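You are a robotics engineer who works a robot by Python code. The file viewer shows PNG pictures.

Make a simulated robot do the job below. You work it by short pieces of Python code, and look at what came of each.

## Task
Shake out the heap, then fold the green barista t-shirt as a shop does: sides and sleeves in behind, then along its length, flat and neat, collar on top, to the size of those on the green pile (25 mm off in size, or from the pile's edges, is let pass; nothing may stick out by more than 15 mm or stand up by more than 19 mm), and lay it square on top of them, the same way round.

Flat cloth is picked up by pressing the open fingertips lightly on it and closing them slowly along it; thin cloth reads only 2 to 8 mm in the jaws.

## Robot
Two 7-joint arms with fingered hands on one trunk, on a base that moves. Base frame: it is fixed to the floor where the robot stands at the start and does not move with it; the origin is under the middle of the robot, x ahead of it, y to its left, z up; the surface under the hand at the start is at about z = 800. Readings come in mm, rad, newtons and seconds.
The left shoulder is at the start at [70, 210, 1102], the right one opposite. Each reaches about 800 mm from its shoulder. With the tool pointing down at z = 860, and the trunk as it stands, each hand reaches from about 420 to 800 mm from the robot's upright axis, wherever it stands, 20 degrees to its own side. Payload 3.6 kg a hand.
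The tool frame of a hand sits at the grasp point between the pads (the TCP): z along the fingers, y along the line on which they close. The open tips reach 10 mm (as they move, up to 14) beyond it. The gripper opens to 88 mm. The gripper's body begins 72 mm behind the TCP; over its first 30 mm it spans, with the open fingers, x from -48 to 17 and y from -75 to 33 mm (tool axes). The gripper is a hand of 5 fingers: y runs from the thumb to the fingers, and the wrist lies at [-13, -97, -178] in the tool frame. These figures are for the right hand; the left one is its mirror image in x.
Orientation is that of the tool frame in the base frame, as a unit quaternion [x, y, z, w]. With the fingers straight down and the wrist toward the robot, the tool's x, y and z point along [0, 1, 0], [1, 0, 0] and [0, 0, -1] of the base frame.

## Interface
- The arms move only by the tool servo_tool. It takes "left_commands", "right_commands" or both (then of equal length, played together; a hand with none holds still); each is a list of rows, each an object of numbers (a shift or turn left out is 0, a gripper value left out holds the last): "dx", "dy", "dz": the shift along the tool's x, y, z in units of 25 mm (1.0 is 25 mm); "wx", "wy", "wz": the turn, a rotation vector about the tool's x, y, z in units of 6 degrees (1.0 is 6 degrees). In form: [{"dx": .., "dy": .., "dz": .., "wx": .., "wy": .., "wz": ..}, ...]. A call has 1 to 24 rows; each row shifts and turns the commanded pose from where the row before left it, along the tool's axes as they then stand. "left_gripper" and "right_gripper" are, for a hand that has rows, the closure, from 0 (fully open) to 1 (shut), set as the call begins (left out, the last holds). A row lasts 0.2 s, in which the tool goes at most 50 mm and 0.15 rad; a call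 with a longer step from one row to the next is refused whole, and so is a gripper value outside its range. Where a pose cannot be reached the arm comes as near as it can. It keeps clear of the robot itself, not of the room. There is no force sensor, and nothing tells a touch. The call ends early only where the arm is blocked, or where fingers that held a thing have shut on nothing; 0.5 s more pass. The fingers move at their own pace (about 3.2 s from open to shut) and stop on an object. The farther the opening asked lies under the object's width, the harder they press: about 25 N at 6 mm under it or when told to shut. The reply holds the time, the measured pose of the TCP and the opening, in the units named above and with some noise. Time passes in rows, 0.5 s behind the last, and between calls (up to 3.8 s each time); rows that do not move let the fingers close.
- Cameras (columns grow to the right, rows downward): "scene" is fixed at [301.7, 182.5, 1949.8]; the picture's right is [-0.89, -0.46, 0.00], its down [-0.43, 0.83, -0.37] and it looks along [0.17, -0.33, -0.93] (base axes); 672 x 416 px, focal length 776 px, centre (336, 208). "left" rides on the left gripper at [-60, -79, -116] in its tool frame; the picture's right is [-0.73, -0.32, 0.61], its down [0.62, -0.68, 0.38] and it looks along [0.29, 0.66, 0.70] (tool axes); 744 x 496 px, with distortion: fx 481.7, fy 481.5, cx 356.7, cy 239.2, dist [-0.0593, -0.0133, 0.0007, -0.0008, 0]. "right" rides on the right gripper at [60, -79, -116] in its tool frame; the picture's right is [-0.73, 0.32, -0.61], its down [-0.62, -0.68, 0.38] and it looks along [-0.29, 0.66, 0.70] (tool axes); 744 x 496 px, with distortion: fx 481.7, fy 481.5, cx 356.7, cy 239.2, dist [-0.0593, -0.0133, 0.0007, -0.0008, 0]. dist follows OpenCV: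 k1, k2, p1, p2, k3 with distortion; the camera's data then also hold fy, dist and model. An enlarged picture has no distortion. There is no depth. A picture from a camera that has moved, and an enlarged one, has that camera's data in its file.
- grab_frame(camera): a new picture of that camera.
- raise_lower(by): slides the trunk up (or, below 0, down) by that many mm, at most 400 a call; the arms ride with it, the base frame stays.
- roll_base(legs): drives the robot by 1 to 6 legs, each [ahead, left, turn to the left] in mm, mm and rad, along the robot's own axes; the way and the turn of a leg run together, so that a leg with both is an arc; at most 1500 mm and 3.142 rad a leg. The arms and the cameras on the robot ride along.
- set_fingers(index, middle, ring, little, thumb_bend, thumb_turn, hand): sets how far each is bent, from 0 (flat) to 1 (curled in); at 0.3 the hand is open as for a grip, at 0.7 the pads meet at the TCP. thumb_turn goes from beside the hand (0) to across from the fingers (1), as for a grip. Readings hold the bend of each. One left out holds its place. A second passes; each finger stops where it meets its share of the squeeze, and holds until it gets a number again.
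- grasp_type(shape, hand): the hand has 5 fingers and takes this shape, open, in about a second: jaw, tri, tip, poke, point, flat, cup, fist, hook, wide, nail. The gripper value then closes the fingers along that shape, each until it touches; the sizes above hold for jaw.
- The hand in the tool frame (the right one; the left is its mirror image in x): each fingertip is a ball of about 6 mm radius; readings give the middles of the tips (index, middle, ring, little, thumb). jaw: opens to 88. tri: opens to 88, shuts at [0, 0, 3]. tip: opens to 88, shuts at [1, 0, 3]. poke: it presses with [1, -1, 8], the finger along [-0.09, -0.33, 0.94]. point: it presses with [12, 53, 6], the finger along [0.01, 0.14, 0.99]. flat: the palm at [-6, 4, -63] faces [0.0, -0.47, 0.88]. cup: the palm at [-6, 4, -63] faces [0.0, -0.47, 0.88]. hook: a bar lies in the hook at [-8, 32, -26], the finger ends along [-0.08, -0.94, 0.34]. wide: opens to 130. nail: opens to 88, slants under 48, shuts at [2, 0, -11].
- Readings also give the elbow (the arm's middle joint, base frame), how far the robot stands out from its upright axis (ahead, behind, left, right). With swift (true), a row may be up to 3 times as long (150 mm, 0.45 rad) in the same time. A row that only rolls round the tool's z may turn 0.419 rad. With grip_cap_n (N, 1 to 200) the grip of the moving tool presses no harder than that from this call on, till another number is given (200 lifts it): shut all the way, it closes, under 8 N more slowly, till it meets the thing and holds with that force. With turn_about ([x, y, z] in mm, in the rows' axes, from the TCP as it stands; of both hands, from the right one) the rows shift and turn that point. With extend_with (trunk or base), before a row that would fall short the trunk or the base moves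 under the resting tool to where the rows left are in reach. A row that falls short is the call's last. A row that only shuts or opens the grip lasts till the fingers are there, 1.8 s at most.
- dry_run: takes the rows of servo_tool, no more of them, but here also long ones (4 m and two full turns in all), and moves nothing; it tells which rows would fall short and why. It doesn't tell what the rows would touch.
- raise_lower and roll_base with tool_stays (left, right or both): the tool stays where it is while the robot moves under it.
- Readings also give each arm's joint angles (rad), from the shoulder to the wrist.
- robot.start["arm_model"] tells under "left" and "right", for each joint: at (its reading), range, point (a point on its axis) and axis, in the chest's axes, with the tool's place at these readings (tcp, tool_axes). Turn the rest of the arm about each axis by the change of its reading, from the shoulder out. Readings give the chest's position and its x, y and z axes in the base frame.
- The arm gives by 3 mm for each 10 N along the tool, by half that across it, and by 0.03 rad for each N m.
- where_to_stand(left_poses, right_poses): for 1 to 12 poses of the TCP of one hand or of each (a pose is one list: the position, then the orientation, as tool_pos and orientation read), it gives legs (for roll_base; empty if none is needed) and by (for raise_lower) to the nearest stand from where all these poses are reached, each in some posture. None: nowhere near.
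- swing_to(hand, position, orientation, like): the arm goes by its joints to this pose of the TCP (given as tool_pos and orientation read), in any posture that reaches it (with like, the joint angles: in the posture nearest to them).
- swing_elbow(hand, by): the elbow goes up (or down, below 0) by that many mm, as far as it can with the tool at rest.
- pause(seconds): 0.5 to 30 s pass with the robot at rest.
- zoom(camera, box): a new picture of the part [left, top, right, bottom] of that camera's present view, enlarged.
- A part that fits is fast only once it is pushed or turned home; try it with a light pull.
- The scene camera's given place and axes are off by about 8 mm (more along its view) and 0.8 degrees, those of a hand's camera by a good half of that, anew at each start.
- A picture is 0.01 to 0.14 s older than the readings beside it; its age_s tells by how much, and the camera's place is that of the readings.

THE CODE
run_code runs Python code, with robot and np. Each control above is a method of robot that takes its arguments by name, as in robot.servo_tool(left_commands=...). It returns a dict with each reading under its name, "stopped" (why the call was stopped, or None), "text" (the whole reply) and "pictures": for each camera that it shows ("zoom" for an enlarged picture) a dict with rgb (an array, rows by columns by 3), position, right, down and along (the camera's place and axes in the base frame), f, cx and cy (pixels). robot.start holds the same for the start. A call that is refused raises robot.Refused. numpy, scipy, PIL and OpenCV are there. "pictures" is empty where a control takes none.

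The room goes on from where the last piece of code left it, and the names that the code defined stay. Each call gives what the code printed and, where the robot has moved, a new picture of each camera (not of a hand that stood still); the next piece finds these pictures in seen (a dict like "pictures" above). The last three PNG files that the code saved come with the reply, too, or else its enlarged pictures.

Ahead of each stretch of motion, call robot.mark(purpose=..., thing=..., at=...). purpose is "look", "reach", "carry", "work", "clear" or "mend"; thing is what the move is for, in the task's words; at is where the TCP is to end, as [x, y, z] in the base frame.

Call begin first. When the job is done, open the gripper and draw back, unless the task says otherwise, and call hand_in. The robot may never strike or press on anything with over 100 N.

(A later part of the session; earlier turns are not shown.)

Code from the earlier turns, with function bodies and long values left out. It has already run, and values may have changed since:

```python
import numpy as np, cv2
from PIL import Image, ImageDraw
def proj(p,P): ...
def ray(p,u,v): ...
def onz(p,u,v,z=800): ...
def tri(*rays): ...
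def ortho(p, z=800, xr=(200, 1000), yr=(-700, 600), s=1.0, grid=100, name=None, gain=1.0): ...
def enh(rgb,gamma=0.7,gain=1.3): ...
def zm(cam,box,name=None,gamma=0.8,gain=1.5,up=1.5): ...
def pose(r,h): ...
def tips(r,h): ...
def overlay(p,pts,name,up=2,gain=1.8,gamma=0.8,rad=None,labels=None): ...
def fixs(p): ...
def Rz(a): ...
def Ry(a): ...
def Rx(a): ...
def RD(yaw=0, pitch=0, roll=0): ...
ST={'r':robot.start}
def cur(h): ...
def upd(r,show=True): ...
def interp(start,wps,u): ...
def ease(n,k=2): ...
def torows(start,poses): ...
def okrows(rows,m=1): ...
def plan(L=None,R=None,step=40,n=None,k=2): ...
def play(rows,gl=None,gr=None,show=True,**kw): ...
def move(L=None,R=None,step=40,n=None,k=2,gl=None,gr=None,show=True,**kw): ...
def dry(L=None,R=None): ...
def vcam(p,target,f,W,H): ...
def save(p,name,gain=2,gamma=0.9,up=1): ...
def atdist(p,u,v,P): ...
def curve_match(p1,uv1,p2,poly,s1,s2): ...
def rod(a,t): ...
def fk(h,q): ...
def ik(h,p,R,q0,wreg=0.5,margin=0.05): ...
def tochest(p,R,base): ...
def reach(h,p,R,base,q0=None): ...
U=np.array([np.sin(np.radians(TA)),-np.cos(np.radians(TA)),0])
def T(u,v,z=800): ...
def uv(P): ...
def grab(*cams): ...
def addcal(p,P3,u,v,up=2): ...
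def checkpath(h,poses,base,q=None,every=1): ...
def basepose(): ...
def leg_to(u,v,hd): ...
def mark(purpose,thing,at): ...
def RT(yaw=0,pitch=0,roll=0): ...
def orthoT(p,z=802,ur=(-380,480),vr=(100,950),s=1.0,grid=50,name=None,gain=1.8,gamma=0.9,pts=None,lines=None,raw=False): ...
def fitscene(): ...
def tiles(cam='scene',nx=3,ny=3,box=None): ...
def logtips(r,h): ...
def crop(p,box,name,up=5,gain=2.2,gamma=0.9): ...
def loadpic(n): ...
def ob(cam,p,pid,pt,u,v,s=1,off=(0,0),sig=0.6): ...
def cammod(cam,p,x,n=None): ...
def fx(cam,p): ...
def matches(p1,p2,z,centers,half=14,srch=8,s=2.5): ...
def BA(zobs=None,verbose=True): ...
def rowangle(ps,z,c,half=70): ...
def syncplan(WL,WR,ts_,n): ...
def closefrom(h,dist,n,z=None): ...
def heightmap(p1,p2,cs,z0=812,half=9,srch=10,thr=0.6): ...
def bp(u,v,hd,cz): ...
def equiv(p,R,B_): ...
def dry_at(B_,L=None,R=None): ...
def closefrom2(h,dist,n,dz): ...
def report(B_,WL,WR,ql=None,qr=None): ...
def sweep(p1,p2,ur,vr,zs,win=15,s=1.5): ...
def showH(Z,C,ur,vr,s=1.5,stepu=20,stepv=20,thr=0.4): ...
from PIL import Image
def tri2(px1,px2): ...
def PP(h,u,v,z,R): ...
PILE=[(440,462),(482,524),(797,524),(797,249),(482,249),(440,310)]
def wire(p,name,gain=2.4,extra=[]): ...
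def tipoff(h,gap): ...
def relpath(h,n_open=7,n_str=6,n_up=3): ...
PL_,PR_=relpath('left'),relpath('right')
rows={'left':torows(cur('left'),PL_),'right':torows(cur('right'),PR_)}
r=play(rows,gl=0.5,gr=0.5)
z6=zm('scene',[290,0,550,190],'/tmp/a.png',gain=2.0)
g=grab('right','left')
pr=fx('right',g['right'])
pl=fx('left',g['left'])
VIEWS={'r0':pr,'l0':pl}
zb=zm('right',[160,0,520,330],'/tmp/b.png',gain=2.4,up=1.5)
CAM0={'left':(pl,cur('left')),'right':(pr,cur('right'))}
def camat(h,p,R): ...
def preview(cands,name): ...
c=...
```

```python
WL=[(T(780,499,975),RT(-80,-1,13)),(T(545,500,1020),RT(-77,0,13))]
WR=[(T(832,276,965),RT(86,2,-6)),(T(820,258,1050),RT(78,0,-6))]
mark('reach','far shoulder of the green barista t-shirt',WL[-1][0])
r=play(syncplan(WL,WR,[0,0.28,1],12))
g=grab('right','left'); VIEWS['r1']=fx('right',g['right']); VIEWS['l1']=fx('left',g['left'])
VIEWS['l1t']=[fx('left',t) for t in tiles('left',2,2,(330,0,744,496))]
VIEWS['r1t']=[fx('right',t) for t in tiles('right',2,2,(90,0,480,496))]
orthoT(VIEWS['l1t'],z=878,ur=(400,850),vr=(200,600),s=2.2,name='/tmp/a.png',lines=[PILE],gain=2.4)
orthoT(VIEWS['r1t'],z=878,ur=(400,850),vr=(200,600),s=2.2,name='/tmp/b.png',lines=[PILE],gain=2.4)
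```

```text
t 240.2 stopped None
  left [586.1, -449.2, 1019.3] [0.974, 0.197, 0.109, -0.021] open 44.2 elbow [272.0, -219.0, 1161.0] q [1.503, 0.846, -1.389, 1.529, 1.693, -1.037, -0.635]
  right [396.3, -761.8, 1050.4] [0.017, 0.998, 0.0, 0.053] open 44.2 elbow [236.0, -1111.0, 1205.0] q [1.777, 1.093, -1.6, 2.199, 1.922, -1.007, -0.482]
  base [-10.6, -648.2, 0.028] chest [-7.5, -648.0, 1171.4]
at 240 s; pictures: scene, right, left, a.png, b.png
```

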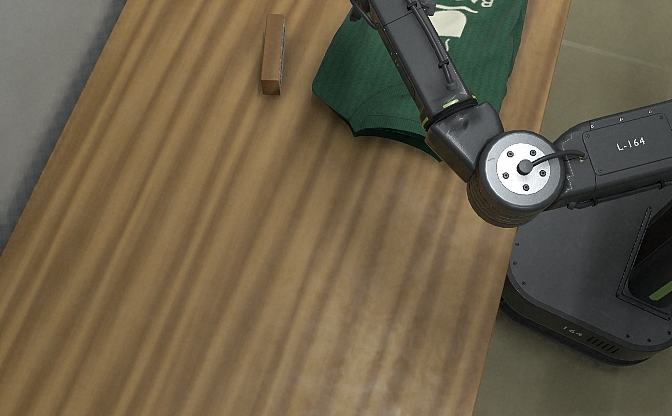

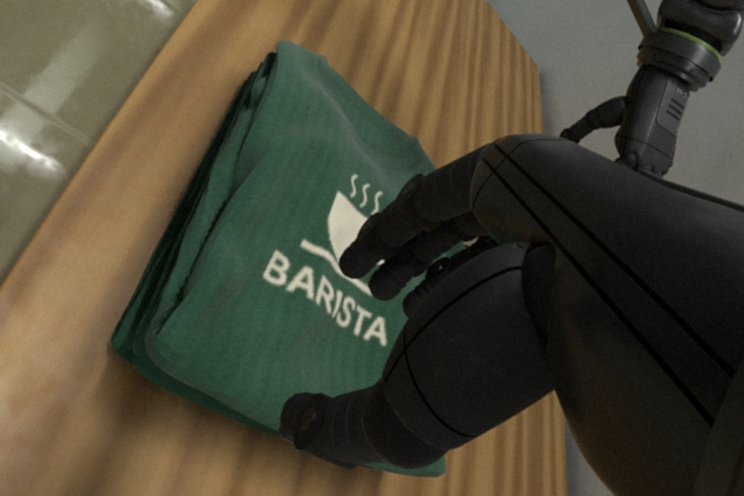

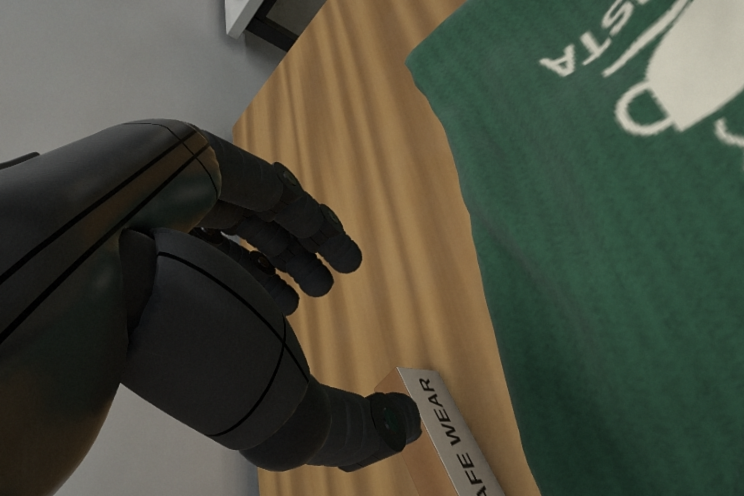

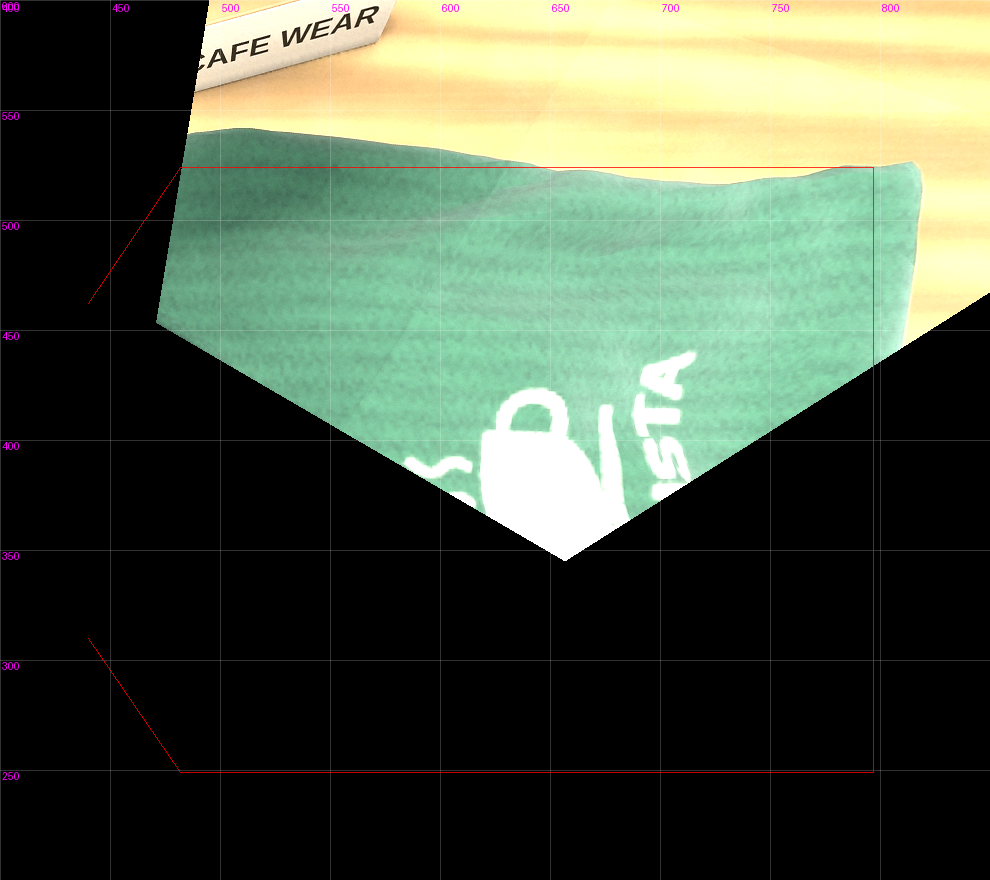

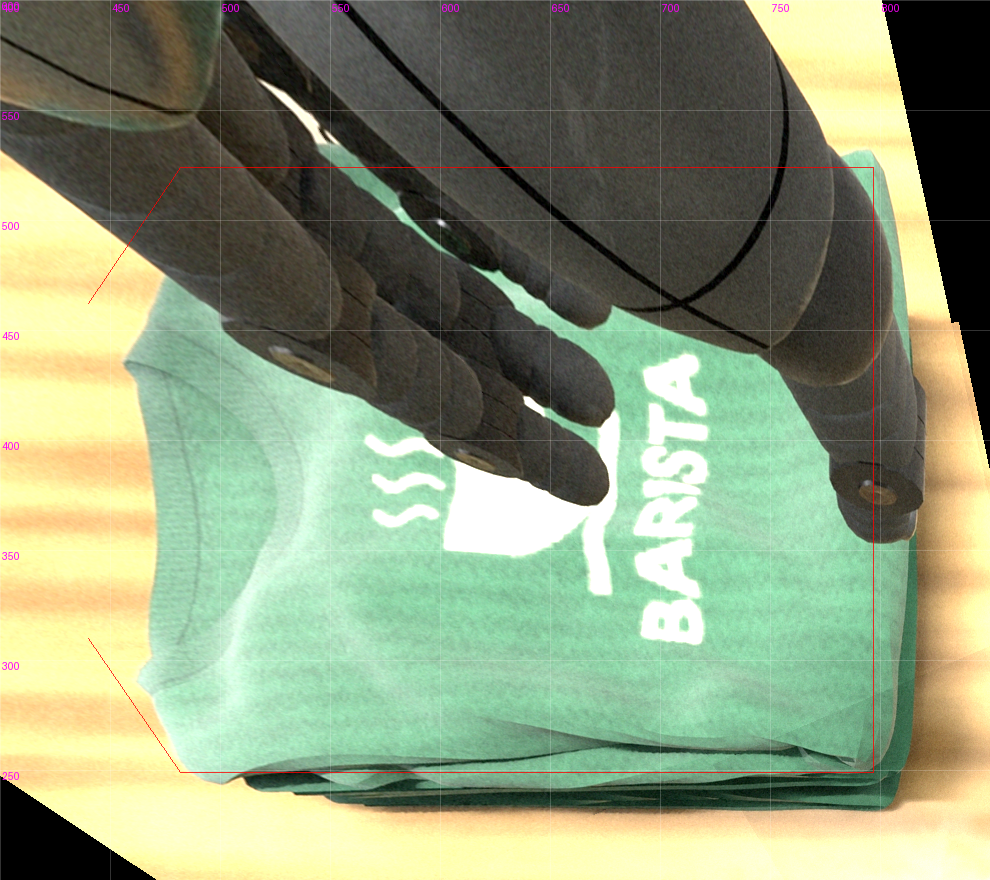

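```python
VIEWS['s6']=fixs(z6)
def triP(*obs):
    A=np.zeros((3,3)); b=np.zeros(3); rs=[]
    for p,px in obs:
        o,d=ray(p,*px); M=np.eye(3)-np.outer(d,d); A+=M; b+=M@o; rs.append((o,M))
    X=np.linalg.solve(A,b); return uv(X).round(1),[round(float(np.linalg.norm(M@(X-o))),1) for o,M in rs]
def opx(p,u,v,z): return tuple(proj(p,T(u,v,z)))
R1,L1,S6=VIEWS['r1'],VIEWS['l1'],VIEWS['s6']
def o2(x,y): return 400+x/2.2,600-y/2.2
print('far neck tip',triP((R1,opx(R1,*o2(123,362),878)),(S6,(293/1.5,432/1.5))))
print('near neck tip',triP((R1,opx(R1,*o2(136,678),878)),(S6,(609/1.5,507/1.5))))
print('steam3 top',triP((R1,opx(R1,*o2(374,515),878)),(S6,(578/1.5,178/1.5))))
print('cup near corner',triP((R1,opx(R1,*o2(443,548),878)),(S6,(636/1.5,122/1.5))))
print('A foot',triP((R1,opx(R1,*o2(697,356),878)),(L1,opx(L1,*o2(695,352),878))))
print('far fold corner',triP((R1,opx(R1,*o2(872,152),878)),(L1,opx(L1,*o2(914,162),878))))
print('near shoulder',triP((R1,opx(R1,*o2(222,783),878)),(S6,(727/1.5,472/1.5))))
ur=(420,820);vr=(240,560)
for a,b in (('r1t','s6'),('l1t','s6'),('r1t','l1t')):
    Z,C=sweep(VIEWS[a],VIEWS[b],ur,vr,np.arange(846,915,1.5)); print(a,b); showH(Z,C,ur,vr,thr=0.35)
```

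```text
far neck tip (array([420.6, 456.7, 854.4]), [0.5, 0.5])
near neck tip (array([428.1, 301.1, 855.2]), [0.3, 0.3])
steam3 top (array([579.7, 360.2, 886.7]), [0.3, 0.3])
cup near corner (array([615.8, 341.5, 892.6]), [0.1, 0.1])
A foot (array([716.3, 439.7, 877.1]), [0.5, 0.5])
far fold corner (array([799.6, 519.6, 888.4]), [1.2, 1.2])
near shoulder (array([465.4, 251. , 851.5]), [0.3, 0.3])
r1t s6
      430  450  470  490  510  530  550  570  590  610  630  650  670  690  710  730  750  770  790  810
 550    .    .    .    .    .    .    .    .    .    .    .    .    .    .    .    .    .    .    .    .
 530    .    .    .    .    .    .    .    .    .    .    .    .    .    .    .    .    .    .    .    .
 510    .    .    .    .    .    .    .    .    .    .    .    .    .    .    .    .    .    .    .    .
 490    .    .    .    .    .    .    .    .    .    .    .    .    .    .    .    .    .    .    .    .
 470    .    .    .    .    .    .    .    .    .    .    .    .    .    .    .    .    .    .    .    .
 450    .  861  862    .    .    .    .    .    .    .    .    .    .    .    .    .    .    .    .    .
 430    .  861  861  862    .    .    .    .    .    .    .    .    .    .    .    .    .    .    .    .
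 410    .    .  861  862    .    .    .    .    .    .    .    .    .    .    .    .    .    .    .    .
 390    .  848  860  860  897    .    .    .    .    .    .    .    .    .    .    .    .    .    .    .
 370    .  848  860    .    .    .    .  886    .    .    .    .    .    .    .    .    .    .    .    .
 350    .  848  860    .    .    .  870  886  868    .    .    .    .    .    .    .    .    .    .    .
 330    .    .    .    .    .  864  886  867  891  891  891  892    .    .    .    .    .    .    .    .
 310    .    .    .    .  862  884  885  868  892  886  884  854    .    .    .    .    .    .    .    .
 290    .    .  868    .  866  886  888  888  868  896  867    .    .    .    .    .    .    .    .    .
 270    .    .    .    .    .  886  888  888  888  846    .    .    .    .    .    .    .    .    .    .
 250    .    .    .    .    .    .    .    .    .    .    .    .    .    .    .    .    .    .    .    .
l1t s6
      430  450  470  490  510  530  550  570  590  610  630  650  670  690  710  730  750  770  790  810
 550    .    .    .    .    .    .    .    .    .    .    .    .    .    .    .    .    .    .    .    .
 530    .    .    .    .  876  874  873  872    .    .    .    .    .    .    .    .    .    .    .    .
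 510    .    .    .    .  873  876  878  878    .    .    .    .    .    .    .    .    .    .    .    .
 490    .    .    .    .  876  879  885  888  888  897    .    .    .    .    .    .    .    .    .    .
 470    .    .    .    .  876  884  888  888  886  892  880    .    .    .    .    .    .    .    .    .
 450    .    .    .    .    .  879  882  885  885  880  888    .    .    .    .    .    .    .    .    .
 430    .    .    .    .    .    .  914  880  879  874  866  852  852    .    .    .    .    .    .    .
 410    .    .    .    .    .    .    .    .  882  874  855    .    .    .    .    .    .    .    .    .
 390    .    .    .    .    .    .    .    .    .    .    .    .    .    .    .    .    .    .    .    .
 370    .    .    .    .    .    .    .    .    .    .    .    .    .    .    .    .    .    .    .    .
 350    .    .    .    .    .    .    .    .    .    .    .    .    .    .    .    .    .    .    .    .
 330    .    .    .    .    .    .    .    .    .    .    .    .    .    .    .    .    .    .    .    .
 310    .    .    .    .    .    .    .    .    .    .    .    .    .    .    .    .    .    .    .    .
 290    .    .    .    .    .    .    .    .    .    .    .    .    .    .    .    .    .    .    .    .
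 270    .    .    .    .    .    .    .    .    .    .    .    .    .    .    .    .    .    .    .    .
 250    .    .    .    .    .    .    .    .    .    .    .    .    .    .    .    .    .    .    .    .
r1t l1t
      430  450  470  490  510  530  550  570  590  610  630  650  670  690  710  730  750  770  790  810
 550    .    .    .    .    .    .    .    .    .    .    .    .    .    .    .    .    .    .    .    .
 530    .    .    .    .    .    .    .    .    .    .    .    .    .    .    .    .    .    .    .    .
 510    .    .    .    .    .    .    .    .    .    .    .    .    .    .    .    .    .    .    .    .
 490    .    .    .    .    .    .    .    .    .    .    .    .    .    .    .    .    .    .    .    .
 470    .    .    .    .    .    .    .    .    .    .    .    .    .    .    .    .    .    .    .    .
 450    .    .    .    .    .    .    .    .    .    .    .    .    .    .    .    .    .    .    .    .
 430    .    .    .    .    .    .    .    .    .    .    .    .    .    .    .    .    .    .    .    .
 410    .    .    .    .    .    .    .    .    .    .    .    .    .    .    .  868    .    .    .    .
 390    .    .    .    .    .    .    .    .    .    .    .    .    .    .    .    .    .    .    .    .
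 370    .    .    .    .    .    .    .    .    .    .    .    .    .    .    .    .    .    .    .    .
 350    .    .    .    .    .    .    .    .    .    .    .    .    .    .    .    .    .    .    .    .
 330    .    .    .    .    .    .    .    .    .    .    .    .    .    .    .    .    .    .    .    .
 310    .    .    .    .    .    .    .    .    .    .    .    .    .    .    .    .    .    .    .    .
 290    .    .    .    .    .    .    .    .    .    .    .    .    .    .    .    .    .    .    .    .
 270    .    .    .    .    .    .    .    .    .    .    .    .    .    .    .    .    .    .    .    .
 250    .    .    .    .    .    .    .    .    .    .    .    .    .    .    .    .    .    .    .    .
at 240 s; pictures: none, as the robot has not moved
```

```python
c=[('left',T(400,510,930),RT(-70,15,10)),('left',T(390,520,900),RT(-65,25,5)),('left',T(390,525,870),RT(-60,35,0)),('left',T(380,530,860),RT(-70,40,0)),('left',T(380,560,870),RT(-75,35,10)),('left',T(370,540,880),RT(-80,30,15))]
preview(c,'/tmp/a.png')
W_=[(p,R) for h,p,R in c]
for B_ in (basepose(),bp(560,-80,-8.4,1171),bp(480,-60,-8.4,1171),bp(480,-60,-8.4,1100)):
    report(B_,W_,[cur('right')])
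```

```text
[ 637. -123.] -8 1171.4 
   L 0(1.09,1.33,-0.85;z1106) 0(1.03,1.15,-0.86;z1075) 0(0.92,0.96,-0.93;z1041) 5(0.71,0.39,-1.36;z1049) 4(0.61,0.20,-1.36;z1064) 0(0.86,0.67,-1.16;z1076) 
   R 0(1.08,2.18,-1.01;z1205)
[560. -80.] -8 1171 
   L 0(1.13,1.66,-0.63;z1116) 0(1.10,1.53,-0.57;z1082) 0(1.01,1.40,-0.61;z1036) 0(0.87,1.09,-0.98;z1019) 0(0.86,1.07,-0.91;z1029) 0(0.97,1.25,-0.85;z1044) 
   R 0(1.38,2.24,-1.12;z1189)
[480. -60.] -8 1171 
   L 0(1.02,1.80,-0.56;z1113) 0(1.03,1.70,-0.41;z1077) 0(0.92,1.58,-0.42;z1016) 0(0.80,1.33,-0.77;z991) 0(0.79,1.31,-0.72;z1004) 0(0.89,1.47,-0.68;z1021) 
   R 0(1.57,2.14,-1.28;z1177)
[480. -60.] -8 1100 
   L 0(1.04,1.84,-0.70;z1068) 0(1.09,1.79,-0.48;z1041) 0(1.05,1.72,-0.38;z994) 0(0.93,1.50,-0.70;z959) 0(0.90,1.46,-0.68;z972) 0(0.99,1.59,-0.67;z990) 
   R 2(1.46,2.06,-1.36;z1144)
at 240 s; pictures: a.png
```

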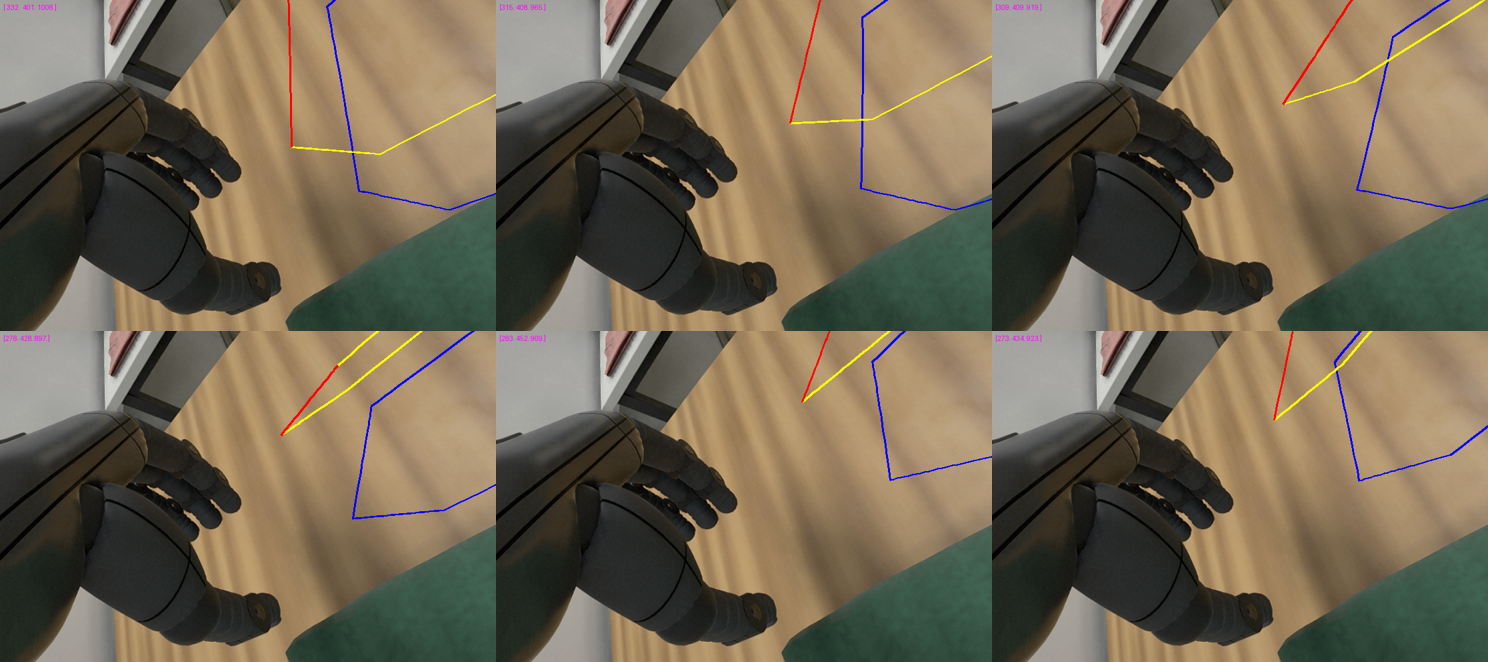

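```python
WL=[(T(440,510,965),RT(-70,15,8)),(T(385,528,870),RT(-62,35,0))]
dry(L=WL)
mark('reach','far shoulder of the green barista t-shirt',WL[-1][0])
r=play(syncplan(WL,None,[0,0.52,1],12))
g=grab('left'); VIEWS['l2']=fx('left',g['left'])
zb=zm('left',[400,60,640,260],'/tmp/a.png',gain=2.6,up=1.5); VIEWS['l2z']=fx('left',zb)
wire(VIEWS['l2'],'/tmp/b.png',gain=2.2)
```

```text
every row is in reach
left fingertips at the last pose, as now bent (base frame): [[598.0, -311.0, 884.0], [609.0, -302.0, 884.0], [619.0, -293.0, 887.0], [626.0, -281.0, 895.0], [572.0, -270.0, 852.0]]
t 243.1 stopped None
  left [585.9, -287.7, 869.4] [0.902, 0.31, 0.099, 0.285] open 44.2 elbow [207.0, -205.0, 1038.0] q [0.785, 0.901, -0.843, 0.911, 2.51, -1.014, -1.655]
  right [396.3, -761.3, 1050.4] [0.017, 0.998, 0.0, 0.053] open 44.2 elbow [236.0, -1110.0, 1207.0] q [1.799, 1.091, -1.625, 2.199, 1.93, -0.998, -0.487]
  base [-10.6, -648.2, 0.028] chest [-7.7, -647.5, 1170.9]
at 243 s; pictures: scene, left, a.png, b.png
```

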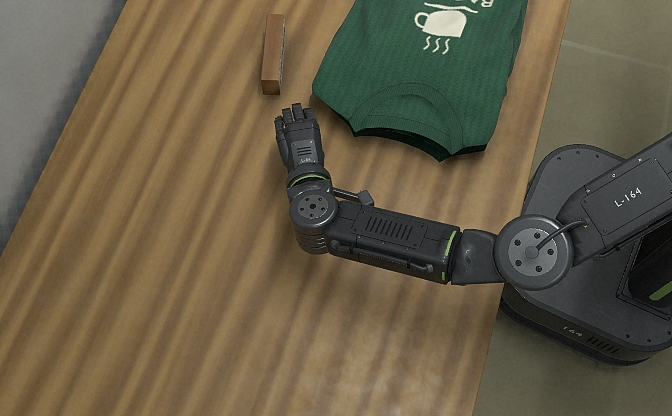

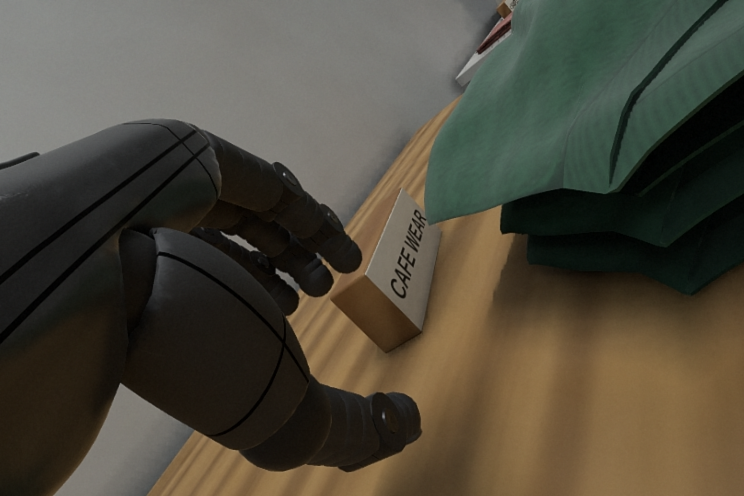

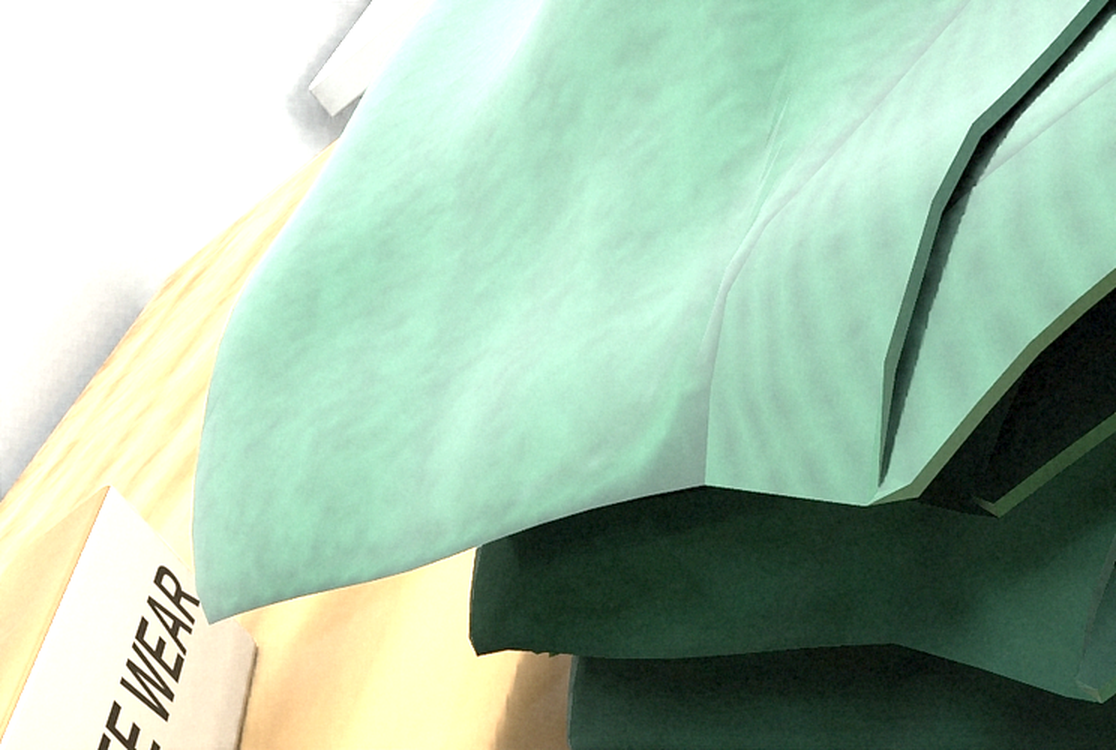

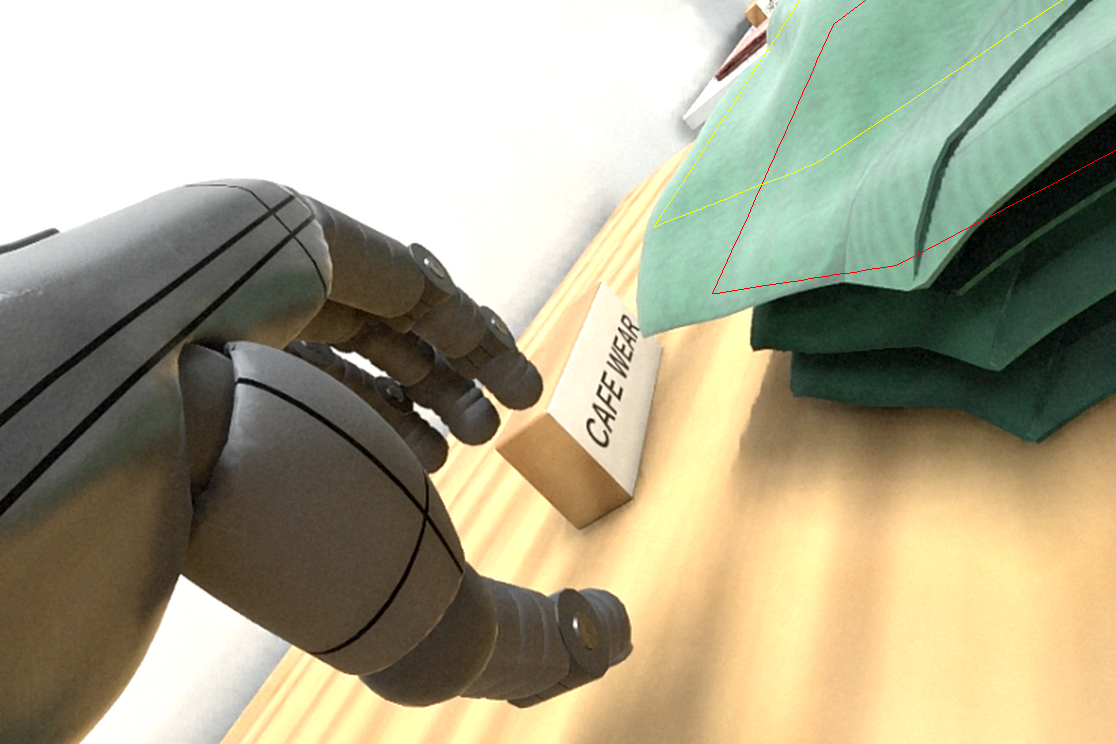

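```python
L2=VIEWS['l2z']
VIEWS['s7t']=tiles('scene',3,2,(300,0,540,170))
print('corner',triP((L2,(213/1.5,622/1.5)),(S6,(151/1.5,299/1.5))))
print('collar seam',triP((L2,(705/1.5,485/1.5)),(S6,(272/1.5,400/1.5))))
print('tip',triP((L2,(868/1.5,504/1.5)),(S6,(293/1.5,432/1.5))))
def upright(p,look,fov=40,size=(1200,700),gain=2.0,name=None,lines=[]):
    ps=p if isinstance(p,list) else [p]
    o=np.asarray(ps[0]['position']); a=look-o; a/=np.linalg.norm(a); rt=np.cross(a,[0,0,1.]); rt/=np.linalg.norm(rt); dn=np.cross(a,rt)
    f=size[0]/2/np.tan(np.radians(fov/2)); xx,yy=np.meshgrid(np.arange(size[0])+.5-size[0]/2,np.arange(size[1])+.5-size[1]/2)
    Pw=o+(a+xx[...,None]/f*rt+yy[...,None]/f*dn)*200
    im=np.zeros((size[1],size[0],3),np.uint8)
    for q in ps:
        m=proj(q,Pw).astype(np.float32); A=cv2.remap(np.ascontiguousarray(q['rgb']),m[...,0]-.5,m[...,1]-.5,cv2.INTER_CUBIC,borderMode=cv2.BORDER_REPLICATE)
        ok=(m[...,0]>0)&(m[...,1]>0)&(m[...,0]<q['rgb'].shape[1])&(m[...,1]<q['rgb'].shape[0]); im[ok]=A[ok]
    cam=dict(position=o,right=rt,down=dn,along=a,f=f,cx=size[0]/2,cy=size[1]/2,rgb=im)
    I=Image.fromarray(enh(im,0.8,gain)); D=ImageDraw.Draw(I)
    for l,col in lines: D.line([tuple(proj(cam,T(*x))) for x in l],fill=col)
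    if name: I.save(name)
    return cam
VIEWS['l2t']=[fx('left',t) for t in tiles('left',2,2,(400,0,744,310))]
UP=upright(VIEWS['l2t'],T(500,490,860),fov=55,name='/tmp/a.png',gain=1.8)
for a,b in (('l1t','s7t'),('r1t','s7t'),('l2t','s7t')):
    Z,C=sweep(VIEWS[a],VIEWS[b],(420,720),(240,560),np.arange(846,915,1.5)); print(a,b); showH(Z,C,(420,720),(240,560),thr=0.35)
```

```text
corner (array([468.2, 543.7, 856.6]), [0.4, 0.4])
collar seam (array([432.2, 469.9, 858.3]), [0.7, 0.7])
tip (array([419.1, 455.7, 857.2]), [0.2, 0.2])
l1t s7t
      430  450  470  490  510  530  550  570  590  610  630  650  670  690  710
 550    .    .    .    .    .    .    .    .    .    .    .    .    .    .    .
 530    .    .    .    .  876  874  873  872  868    .    .    .    .    .    .
 510    .    .    .    .  873  876  878  878  885    .    .    .    .    .    .
 490    .    .    .    .  873  879  888  888    .  896    .    .    .    .    .
 470    .    .    .    .  876  884  888  888  885  882  882    .    .    .    .
 450    .    .    .    .    .  879  882  885  885  880  888    .    .    .    .
 430    .    .    .    .    .    .  903  880  879  876  864  852  852    .    .
 410    .    .    .    .    .    .    .    .  882  874  855    .    .    .    .
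 390    .    .    .    .    .    .    .    .    .    .    .    .    .    .    .
 370    .    .    .    .    .    .    .    .    .    .    .    .    .    .    .
 350    .    .    .    .    .    .    .    .    .    .    .    .    .    .    .
 330    .    .    .    .    .    .    .    .    .    .    .    .    .    .    .
 310    .    .    .    .    .    .    .    .    .    .    .    .    .    .    .
 290    .    .    .    .    .    .    .    .    .    .    .    .    .    .    .
 270    .    .    .    .    .    .    .    .    .    .    .    .    .    .    .
 250    .    .    .    .    .    .    .    .    .    .    .    .    .    .    .
r1t s7t
      430  450  470  490  510  530  550  570  590  610  630  650  670  690  710
 550    .    .    .    .    .    .    .    .    .    .    .    .    .    .    .
 530    .    .    .    .    .    .    .    .    .    .    .    .    .    .    .
 510    .    .    .    .    .    .    .    .    .    .    .    .    .    .    .
 490    .    .    .    .    .    .    .    .    .    .    .    .    .    .    .
 470    .    .    .    .    .    .    .    .    .    .    .    .    .    .    .
 450    .  861  862    .    .    .    .    .    .    .    .    .    .    .    .
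 430    .  861  864  862    .    .    .    .    .    .    .    .    .    .    .
 410    .    .  861  862    .    .    .    .    .    .    .    .    .    .    .
 390    .  848  860  860  897    .    .    .    .    .    .    .    .    .    .
 370    .  848  860    .    .    .    .  886    .    .    .    .    .    .    .
 350    .  848  860    .    .    .  870  886  868    .    .    .    .    .    .
 330    .    .    .    .    .  864  886  891  891  891  891  892    .    .    .
 310    .  849    .    .  862  884  885  868  892  886  884  880  885    .    .
 290    .    .  868    .  866  886  888  888  868  896  894  912  909  882    .
 270    .    .    .    .    .  886  888  888  888    .  897  892  896  886  879
 250    .    .    .    .    .    .    .    .    .    .    .    .    .    .    .
l2t s7t
      430  450  470  490  510  530  550  570  590  610  630  650  670  690  710
 550    .    .    .    .    .    .    .    .    .    .    .    .    .    .    .
 530    .    .    .    .  846    .  856    .    .    .    .    .    .    .    .
 510    .    .    .  855    .  862    .    .    .  866  860    .    .    .    .
 490    .    .  888  868  874  861  862    .    .  872    .    .    .    .    .
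 470  882    .    .  867  879    .  854  854    .    .  852    .    .    .    .
 450  858  864    .  866  868    .    .    .    .    .    .    .    .    .    .
 430    .  860    .    .    .    .    .    .    .    .    .    .    .    .    .
 410    .    .    .    .    .    .    .    .    .    .    .    .    .    .    .
 390    .    .    .    .    .    .    .    .    .    .    .    .    .    .    .
 370    .    .    .    .    .    .    .    .    .    .    .    .    .    .    .
 350    .    .    .    .    .    .    .    .    .    .    .    .    .    .    .
 330    .    .    .    .    .    .    .    .    .    .    .    .    .    .    .
 310    .    .    .    .    .    .    .    .    .    .    .    .    .    .    .
 290    .    .    .    .    .    .    .    .    .    .    .    .    .    .    .
 270    .    .    .    .    .    .    .    .    .    .    .    .    .    .    .
 250    .    .    .    .    .    .    .    .    .    .    .    .    .    .    .
at 243 s; pictures: a.png
```

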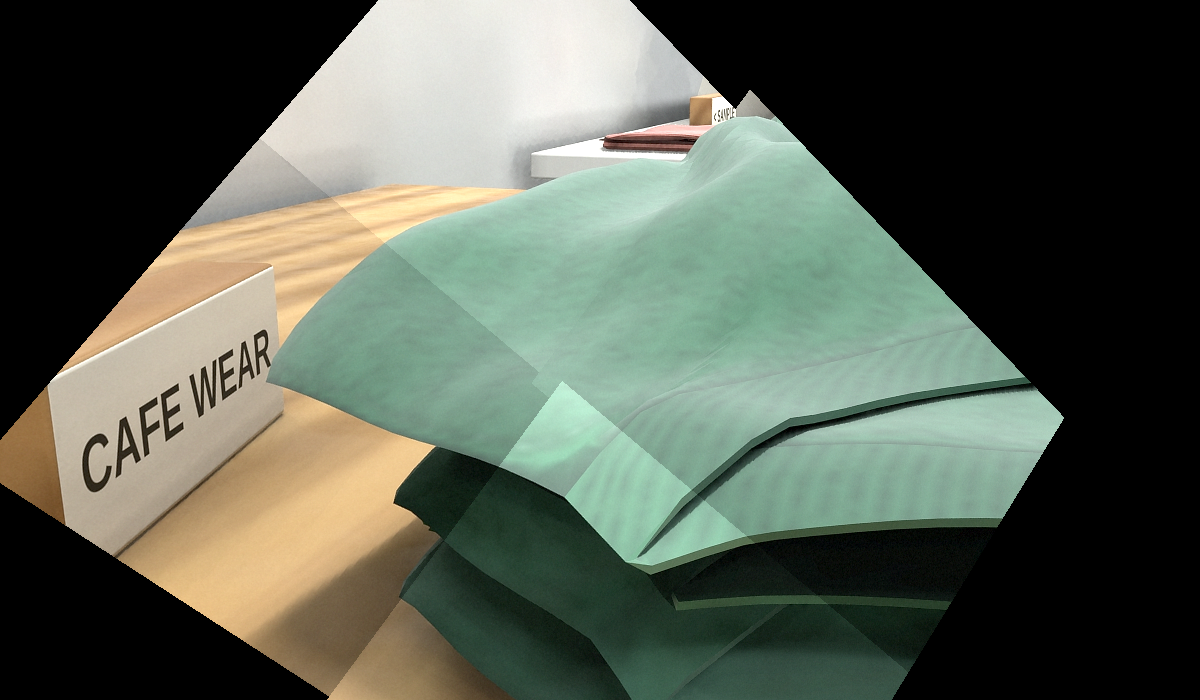

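```python
def onu(p,px,u):
    o,d=ray(p,*px); t=(u-o@U)/(d@U); return uv(o+t*d).round().tolist()
print(uv(UP['position']).round())
for px in [(750,117),(710,125),(685,158),(640,160),(520,188),(400,235),(330,300),(790,143)]:
    print(px,[onu(UP,px,u) for u in (500,550,600,650,700,790)])
# better stereo: search over height and local slope
def sweep2(p1,p2,ur,vr,zs,win=12,s=1.5):
    sc=[]
    for z in zs:
        ims=[];ok=True
        for p in (p1,p2):
            im=orthoT(p,z,ur,vr,s,raw=True).astype(np.float32); g=im[...,1]
            ok=ok&(g>im[...,0]*1.0)&(g>8)
            lg=np.log(g+5); a=cv2.GaussianBlur(lg,(0,0),1.3)-cv2.GaussianBlur(lg,(0,0),6)
            a=a/np.sqrt(cv2.GaussianBlur(a*a,(0,0),5)+1e-6); ims.append(a)
        f=lambda x: cv2.GaussianBlur(x,(0,0),win*s/2.5)
        n=f(ims[0]*ims[1])/np.sqrt(f(ims[0]**2)*f(ims[1]**2)+1e-12)
        sc.append(np.where(f(ok.astype(np.float32))>0.85,n,-1))
    return np.array(sc)
ur=(420,820);vr=(240,560);zs=np.arange(850,915,1.0)
pairs=[('l1t','s7t'),('r1t','s7t'),('r1t','l1t'),('r0z','r1t'),('r0z','s7t')]
SC_=[sweep2(VIEWS[a],VIEWS[b],ur,vr,zs) for a,b in pairs]
tot=sum(np.clip(s_,0,1)**2 for s_ in SC_)
from scipy.ndimage import gaussian_filter
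tot=gaussian_filter(tot,(1.2,5,5))
Z=zs[tot.argmax(0)]; C=np.sqrt(tot.max(0)); showH(Z,C,ur,vr,thr=0.27)
orthoT(VIEWS['s7t'],z=880,ur=(400,750),vr=(220,570),s=2.8,name='/tmp/a.png',lines=[PILE],gain=2.0)
```

```text
[300. 413. 917.]
(750, 117) [[500.0, 462.0, 905.0], [550.0, 474.0, 902.0], [600.0, 486.0, 898.0], [650.0, 499.0, 895.0], [700.0, 511.0, 892.0], [790.0, 533.0, 887.0]]
(710, 125) [[500.0, 469.0, 903.0], [550.0, 483.0, 900.0], [600.0, 497.0, 896.0], [650.0, 511.0, 893.0], [700.0, 525.0, 889.0], [790.0, 550.0, 883.0]]
(685, 158) [[500.0, 474.0, 897.0], [550.0, 489.0, 892.0], [600.0, 504.0, 887.0], [650.0, 519.0, 882.0], [700.0, 534.0, 877.0], [790.0, 561.0, 868.0]]
(640, 160) [[500.0, 482.0, 897.0], [550.0, 499.0, 891.0], [600.0, 517.0, 886.0], [650.0, 534.0, 881.0], [700.0, 551.0, 876.0], [790.0, 582.0, 867.0]]
(520, 188) [[500.0, 506.0, 890.0], [550.0, 530.0, 884.0], [600.0, 553.0, 877.0], [650.0, 576.0, 870.0], [700.0, 599.0, 864.0], [790.0, 641.0, 852.0]]
(400, 235) [[500.0, 533.0, 880.0], [550.0, 563.0, 871.0], [600.0, 593.0, 861.0], [650.0, 623.0, 852.0], [700.0, 653.0, 843.0], [790.0, 707.0, 826.0]]
(330, 300) [[500.0, 551.0, 865.0], [550.0, 585.0, 852.0], [600.0, 619.0, 839.0], [650.0, 654.0, 826.0], [700.0, 688.0, 813.0], [790.0, 750.0, 790.0]]
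(790, 143) [[500.0, 455.0, 900.0], [550.0, 465.0, 896.0], [600.0, 476.0, 892.0], [650.0, 486.0, 888.0], [700.0, 496.0, 884.0], [790.0, 515.0, 876.0]]
      430  450  470  490  510  530  550  570  590  610  630  650  670  690  710  730  750  770  790  810
 550    .    .    .    .    .    .    .    .    .    .    .    .    .    .    .    .    .    .    .    .
 530    .    .    .    .  877  878  880  872  877    .    .    .    .    .    .    .    .    .    .    .
 510    .    .    .  868  873  876  877  879  885  888  882    .    .    .    .    .    .    .    .    .
 490    .    .    .  867  874  879  885  887  890  896  890    .    .    .    .    .    .    .    .    .
 470    .  861  863  869  876  883  887  889  886  884  885  876    .    .    .    .    .    .    .    .
 450  852  862  863  864  872  878  883  885  885  881  888  877    .  878    .  854    .    .    .    .
 430  851  861  863  863  866  910  876  880  879  875  868  855  850  877  890  870    .    .    .    .
 410    .  861  860  862  852    .  868  880  880  876  860  863  861  874    .  869  854    .    .    .
 390    .  860  860  860  858  898  868  887  888  876    .    .    .  879  853    .    .    .    .    .
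 370    .  853  859  860  859  850  850  886  888  886    .    .    .    .    .    .    .    .    .    .
 350    .  853  859  865  857  879  870  888  890  891  862    .    .    .    .    .    .    .    .    .
 330    .  855  863  864  877  865  886  892  892  891  891  890  885  882  852    .    .    .    .    .
 310  853  854  850  862  863  863  885  891  893  890  886  883  883  883    .    .    .    .  887    .
 290    .  855  869  872  865  886  888  889  869  896  896  911  885  884  888  856  878  885  889  908
 270    .    .  855  856  860  886  889  889  889  891  897  896  896  895  885  850  897  891  891  900
 250    .    .    .    .  860  870  894  873  850  850  887  882  877  877  883  893  896  890  850  914
at 243 s; pictures: a.png
```

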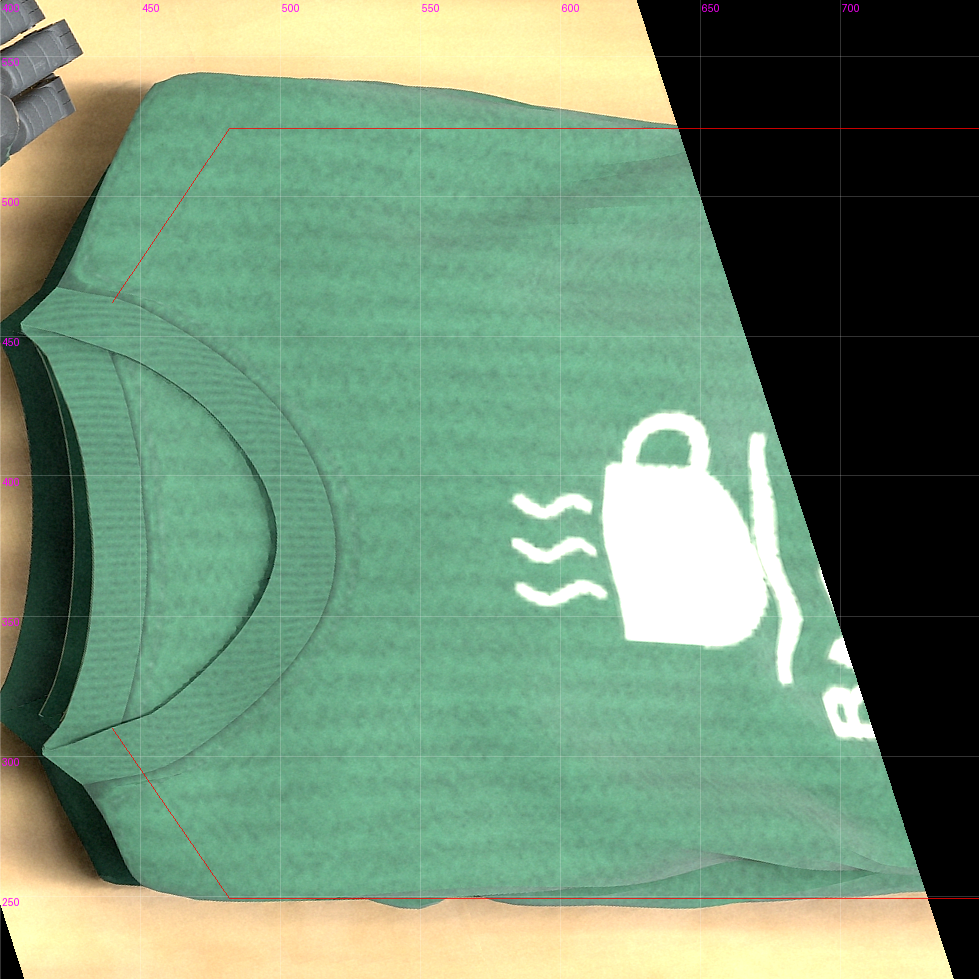

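```python
WR=[(T(790,320,1005),RT(42,0,-4)),(T(757,385,938),RT(5,0,-3))]
report(basepose(),[cur('left')],WR+[(T(778,385,878),RT(5,0,-3))])
dry(R=WR)
mark('reach','fold end of the green barista t-shirt',WR[-1][0])
r=play(syncplan(None,WR,[0,0.5,1],12),gr=0.0)
p,R=cur('right'); print([uv(p+R@np.array(f)).round().tolist() for f in r['right_fingertips']])
g=grab('right'); VIEWS['r2']=fx('right',g['right'])
VIEWS['r2t']=[fx('right',t) for t in tiles('right',2,2,(0,0,520,496))]
orthoT(VIEWS['r2t'],z=880,ur=(620,860),vr=(280,560),s=3,name='/tmp/a.png',lines=[PILE],gain=2.4)
ur=(660,820);vr=(280,540);zs=np.arange(850,905,1.0)
SC_=[sweep2(VIEWS[a],VIEWS[b],ur,vr,zs) for a,b in [('r2t','r1t'),('r2t','l1t'),('r2t','r0z'),('r1t','r0z'),('r1t','l1t')]]
tot=gaussian_filter(sum(np.clip(s_,0,1)**2 for s_ in SC_),(1.2,5,5))
showH(zs[tot.argmax(0)],np.sqrt(tot.max(0)),ur,vr,thr=0.27)
```

```text
[ 637. -123.] -8 1170.9 
   L 0(0.88,0.87,-1.03;z1037) 
   R 0(0.89,2.15,-0.97;z1191) 0(0.56,1.93,-1.27;z1149) 0(0.60,1.89,-1.16;z1120)
every row is in reach
right fingertips at the last pose, as now bent (base frame): [[537.0, -668.0, 933.0], [540.0, -682.0, 935.0], [544.0, -695.0, 939.0], [549.0, -706.0, 950.0], [483.0, -688.0, 936.0]]
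t 246.0 stopped None
  left [585.9, -287.0, 869.4] [0.902, 0.31, 0.098, 0.284] open 44.2 elbow [206.0, -203.0, 1036.0] q [0.787, 0.911, -0.845, 0.929, 2.51, -1.007, -1.642]
  right [510.9, -678.2, 937.7] [0.608, 0.794, -0.014, 0.022] open 87.5 elbow [345.0, -985.0, 1178.0] q [1.634, 0.553, -1.808, 1.955, 0.881, -1.199, 1.34]
  base [-10.6, -648.2, 0.028] chest [-7.3, -646.8, 1167.4]
[[748.0, 434.0, 935.0], [761.0, 436.0, 935.0], [775.0, 437.0, 939.0], [788.0, 436.0, 956.0], [761.0, 336.0, 936.0]]
      670  690  710  730  750  770  790  810
 530    .    .    .    .    .    .    .    .
 510  852  858  860  861  864    .  850  850
 490  878  877  875  879  862  869  870  864
 470  867  892  891  893  878  860  869  868
 450  904  878  879  852  879  897  860    .
 430  883  877  896  869  869  850    .    .
 410  880  873  867  868  867    .    .    .
 390  902  879  853  867  869    .    .    .
 370    .  879    .  878  899  897    .    .
 350    .  885    .  885  882  878    .    .
 330    .  883    .  881  852    .    .    .
 310  883  863    .    .    .    .  887    .
 290  898  884  888  857  877  885  889    .
at 246 s; pictures: scene, right, a.png
```

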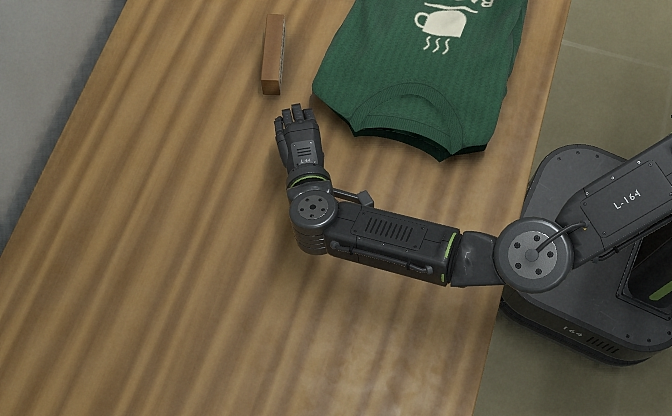

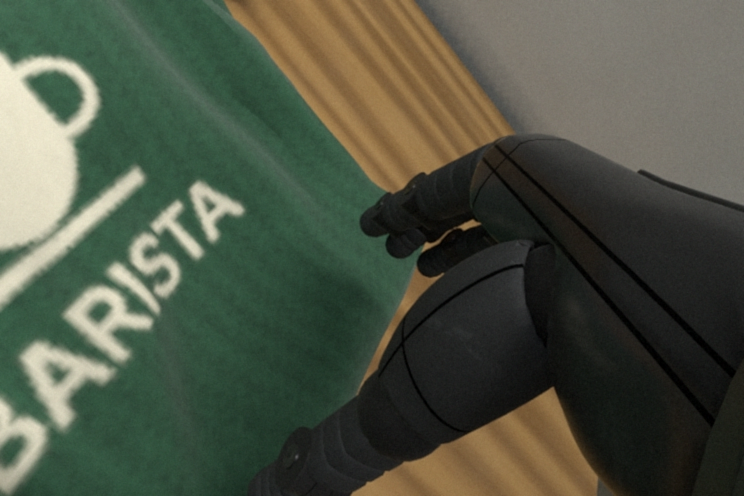

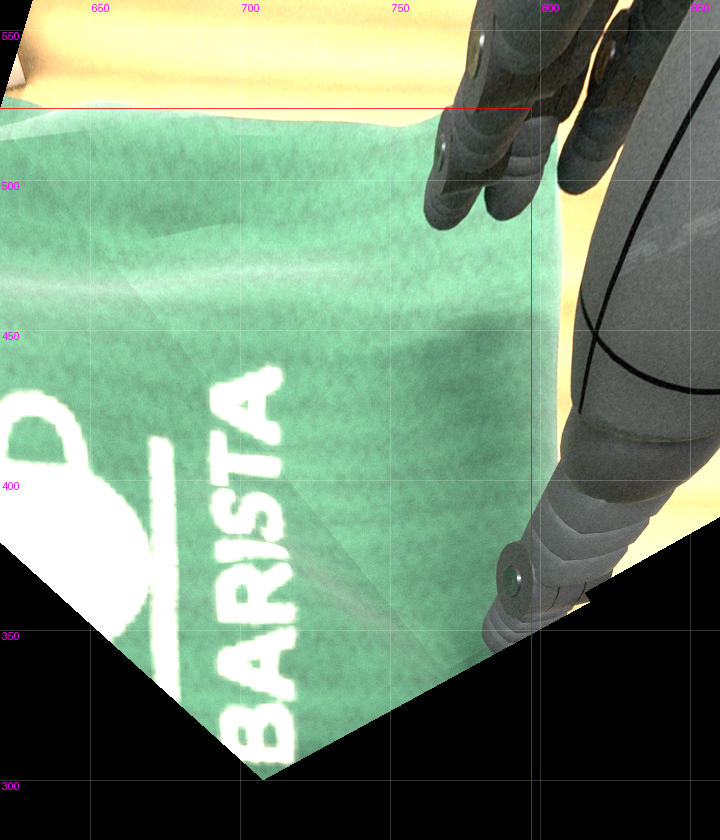

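```python
Rr=RT(5,-6,-3)
ft=np.array(ST['r']['right_fingertips'])
p0=T(757,385,876.5); print([uv(p0+Rr@f).round(1).tolist() for f in ft])
WR=[(T(756,385,893),Rr),(T(757.5,385,877),Rr),(T(762,385,876.5),Rr),(T(769,385,876.5),Rr)]
mark('work','fold end of the green barista t-shirt',WR[-1][0])
r=play(syncplan(None,WR,[0,0.35,0.62,0.8,1],11))
p,R=cur('right'); print(uv(p).round(1),r['right_bend'],[uv(p+R@np.array(f)).round().tolist() for f in r['right_fingertips']])
def sceneO(name=None,z=865):
    t=tiles('scene',3,2,(300,0,540,170)); 
    if name: orthoT(t,z=z,ur=(400,750),vr=(220,570),s=2.8,name=name,lines=[PILE],gain=2.0)
    return t
def flow(A,B,pts,z=870,half=14,srch=28,s=2):
    ur=(380,860);vr=(200,600)
    f=lambda p:(lambda lg:cv2.GaussianBlur(lg,(0,0),1.0)-cv2.GaussianBlur(lg,(0,0),7))(np.log(orthoT(p,z,ur,vr,s,raw=True)[...,1].astype(np.float32)+5))
    a,b=f(A),f(B); out=[]
    for u,v in pts:
        x,y=int((u-ur[0])*s),int((vr[1]-v)*s); h=half*s; m=srch*s
        if min(x,y)-h-m<0: m=min(x,y)-h
        res=cv2.matchTemplate(b[y-h-m:y+h+m,x-h-m:x+h+m],a[y-h:y+h,x-h:x+h],cv2.TM_CCOEFF_NORMED); j,i=np.unravel_index(res.argmax(),res.shape)
        out.append('(%d,%d): %+.1f %+.1f [%.2f]'%(u,v,(i-m)/s,-(j-m)/s,res.max()))
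    print('\n'.join(out))
VIEWS['s8t']=sceneO('/tmp/a.png')
PTS=[(425,455),(430,303),(445,380),(510,380),(470,535),(480,270),(600,378),(640,415),(540,500),(560,290)]
flow(VIEWS['s7t'],VIEWS['s8t'],PTS)
VIEWS['r3t']=[fx('right',t) for t in tiles('right',2,2,(0,0,520,496))]
orthoT(VIEWS['r3t'],z=875,ur=(620,860),vr=(280,560),s=3,name='/tmp/b.png',lines=[PILE],gain=2.4)
```

```text
[[748.4, 433.4, 868.8], [761.7, 434.7, 868.2], [776.0, 436.8, 872.0], [787.9, 437.4, 889.7], [761.0, 335.4, 880.1]]
t 248.8 stopped None
  left [585.7, -286.9, 869.4] [0.902, 0.31, 0.098, 0.284] open 44.2 elbow [208.0, -206.0, 1040.0] q [0.784, 0.895, -0.845, 0.902, 2.51, -1.014, -1.66]
  right [512.2, -689.4, 878.4] [0.605, 0.794, -0.055, -0.01] open 87.0 elbow [346.0, -981.0, 1151.0] q [1.517, 0.536, -1.85, 1.833, 0.88, -1.117, 1.272]
  base [-10.7, -648.2, 0.028] chest [-8.2, -646.1, 1174.1]
[767.9 384.7 878.4] [0.3, 0.3, 0.3, 0.3, 0.29, 0.97] [[759.0, 433.0, 871.0], [772.0, 434.0, 870.0], [787.0, 437.0, 874.0], [799.0, 437.0, 892.0], [772.0, 335.0, 882.0]]
(425,455): +2.5 -0.5 [0.92]
(430,303): +1.0 +0.5 [0.92]
(445,380): +1.5 +0.5 [0.96]
(510,380): +3.5 +1.5 [0.93]
(470,535): +3.0 +0.5 [0.80]
(480,270): +0.5 +1.0 [0.89]
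(600,378): +4.0 +0.0 [0.96]
(640,415): +5.5 -0.5 [0.85]
(540,500): +5.0 -0.5 [0.80]
(560,290): +2.0 +0.5 [0.89]
at 255 s; pictures: scene, right, a.png, b.png
```

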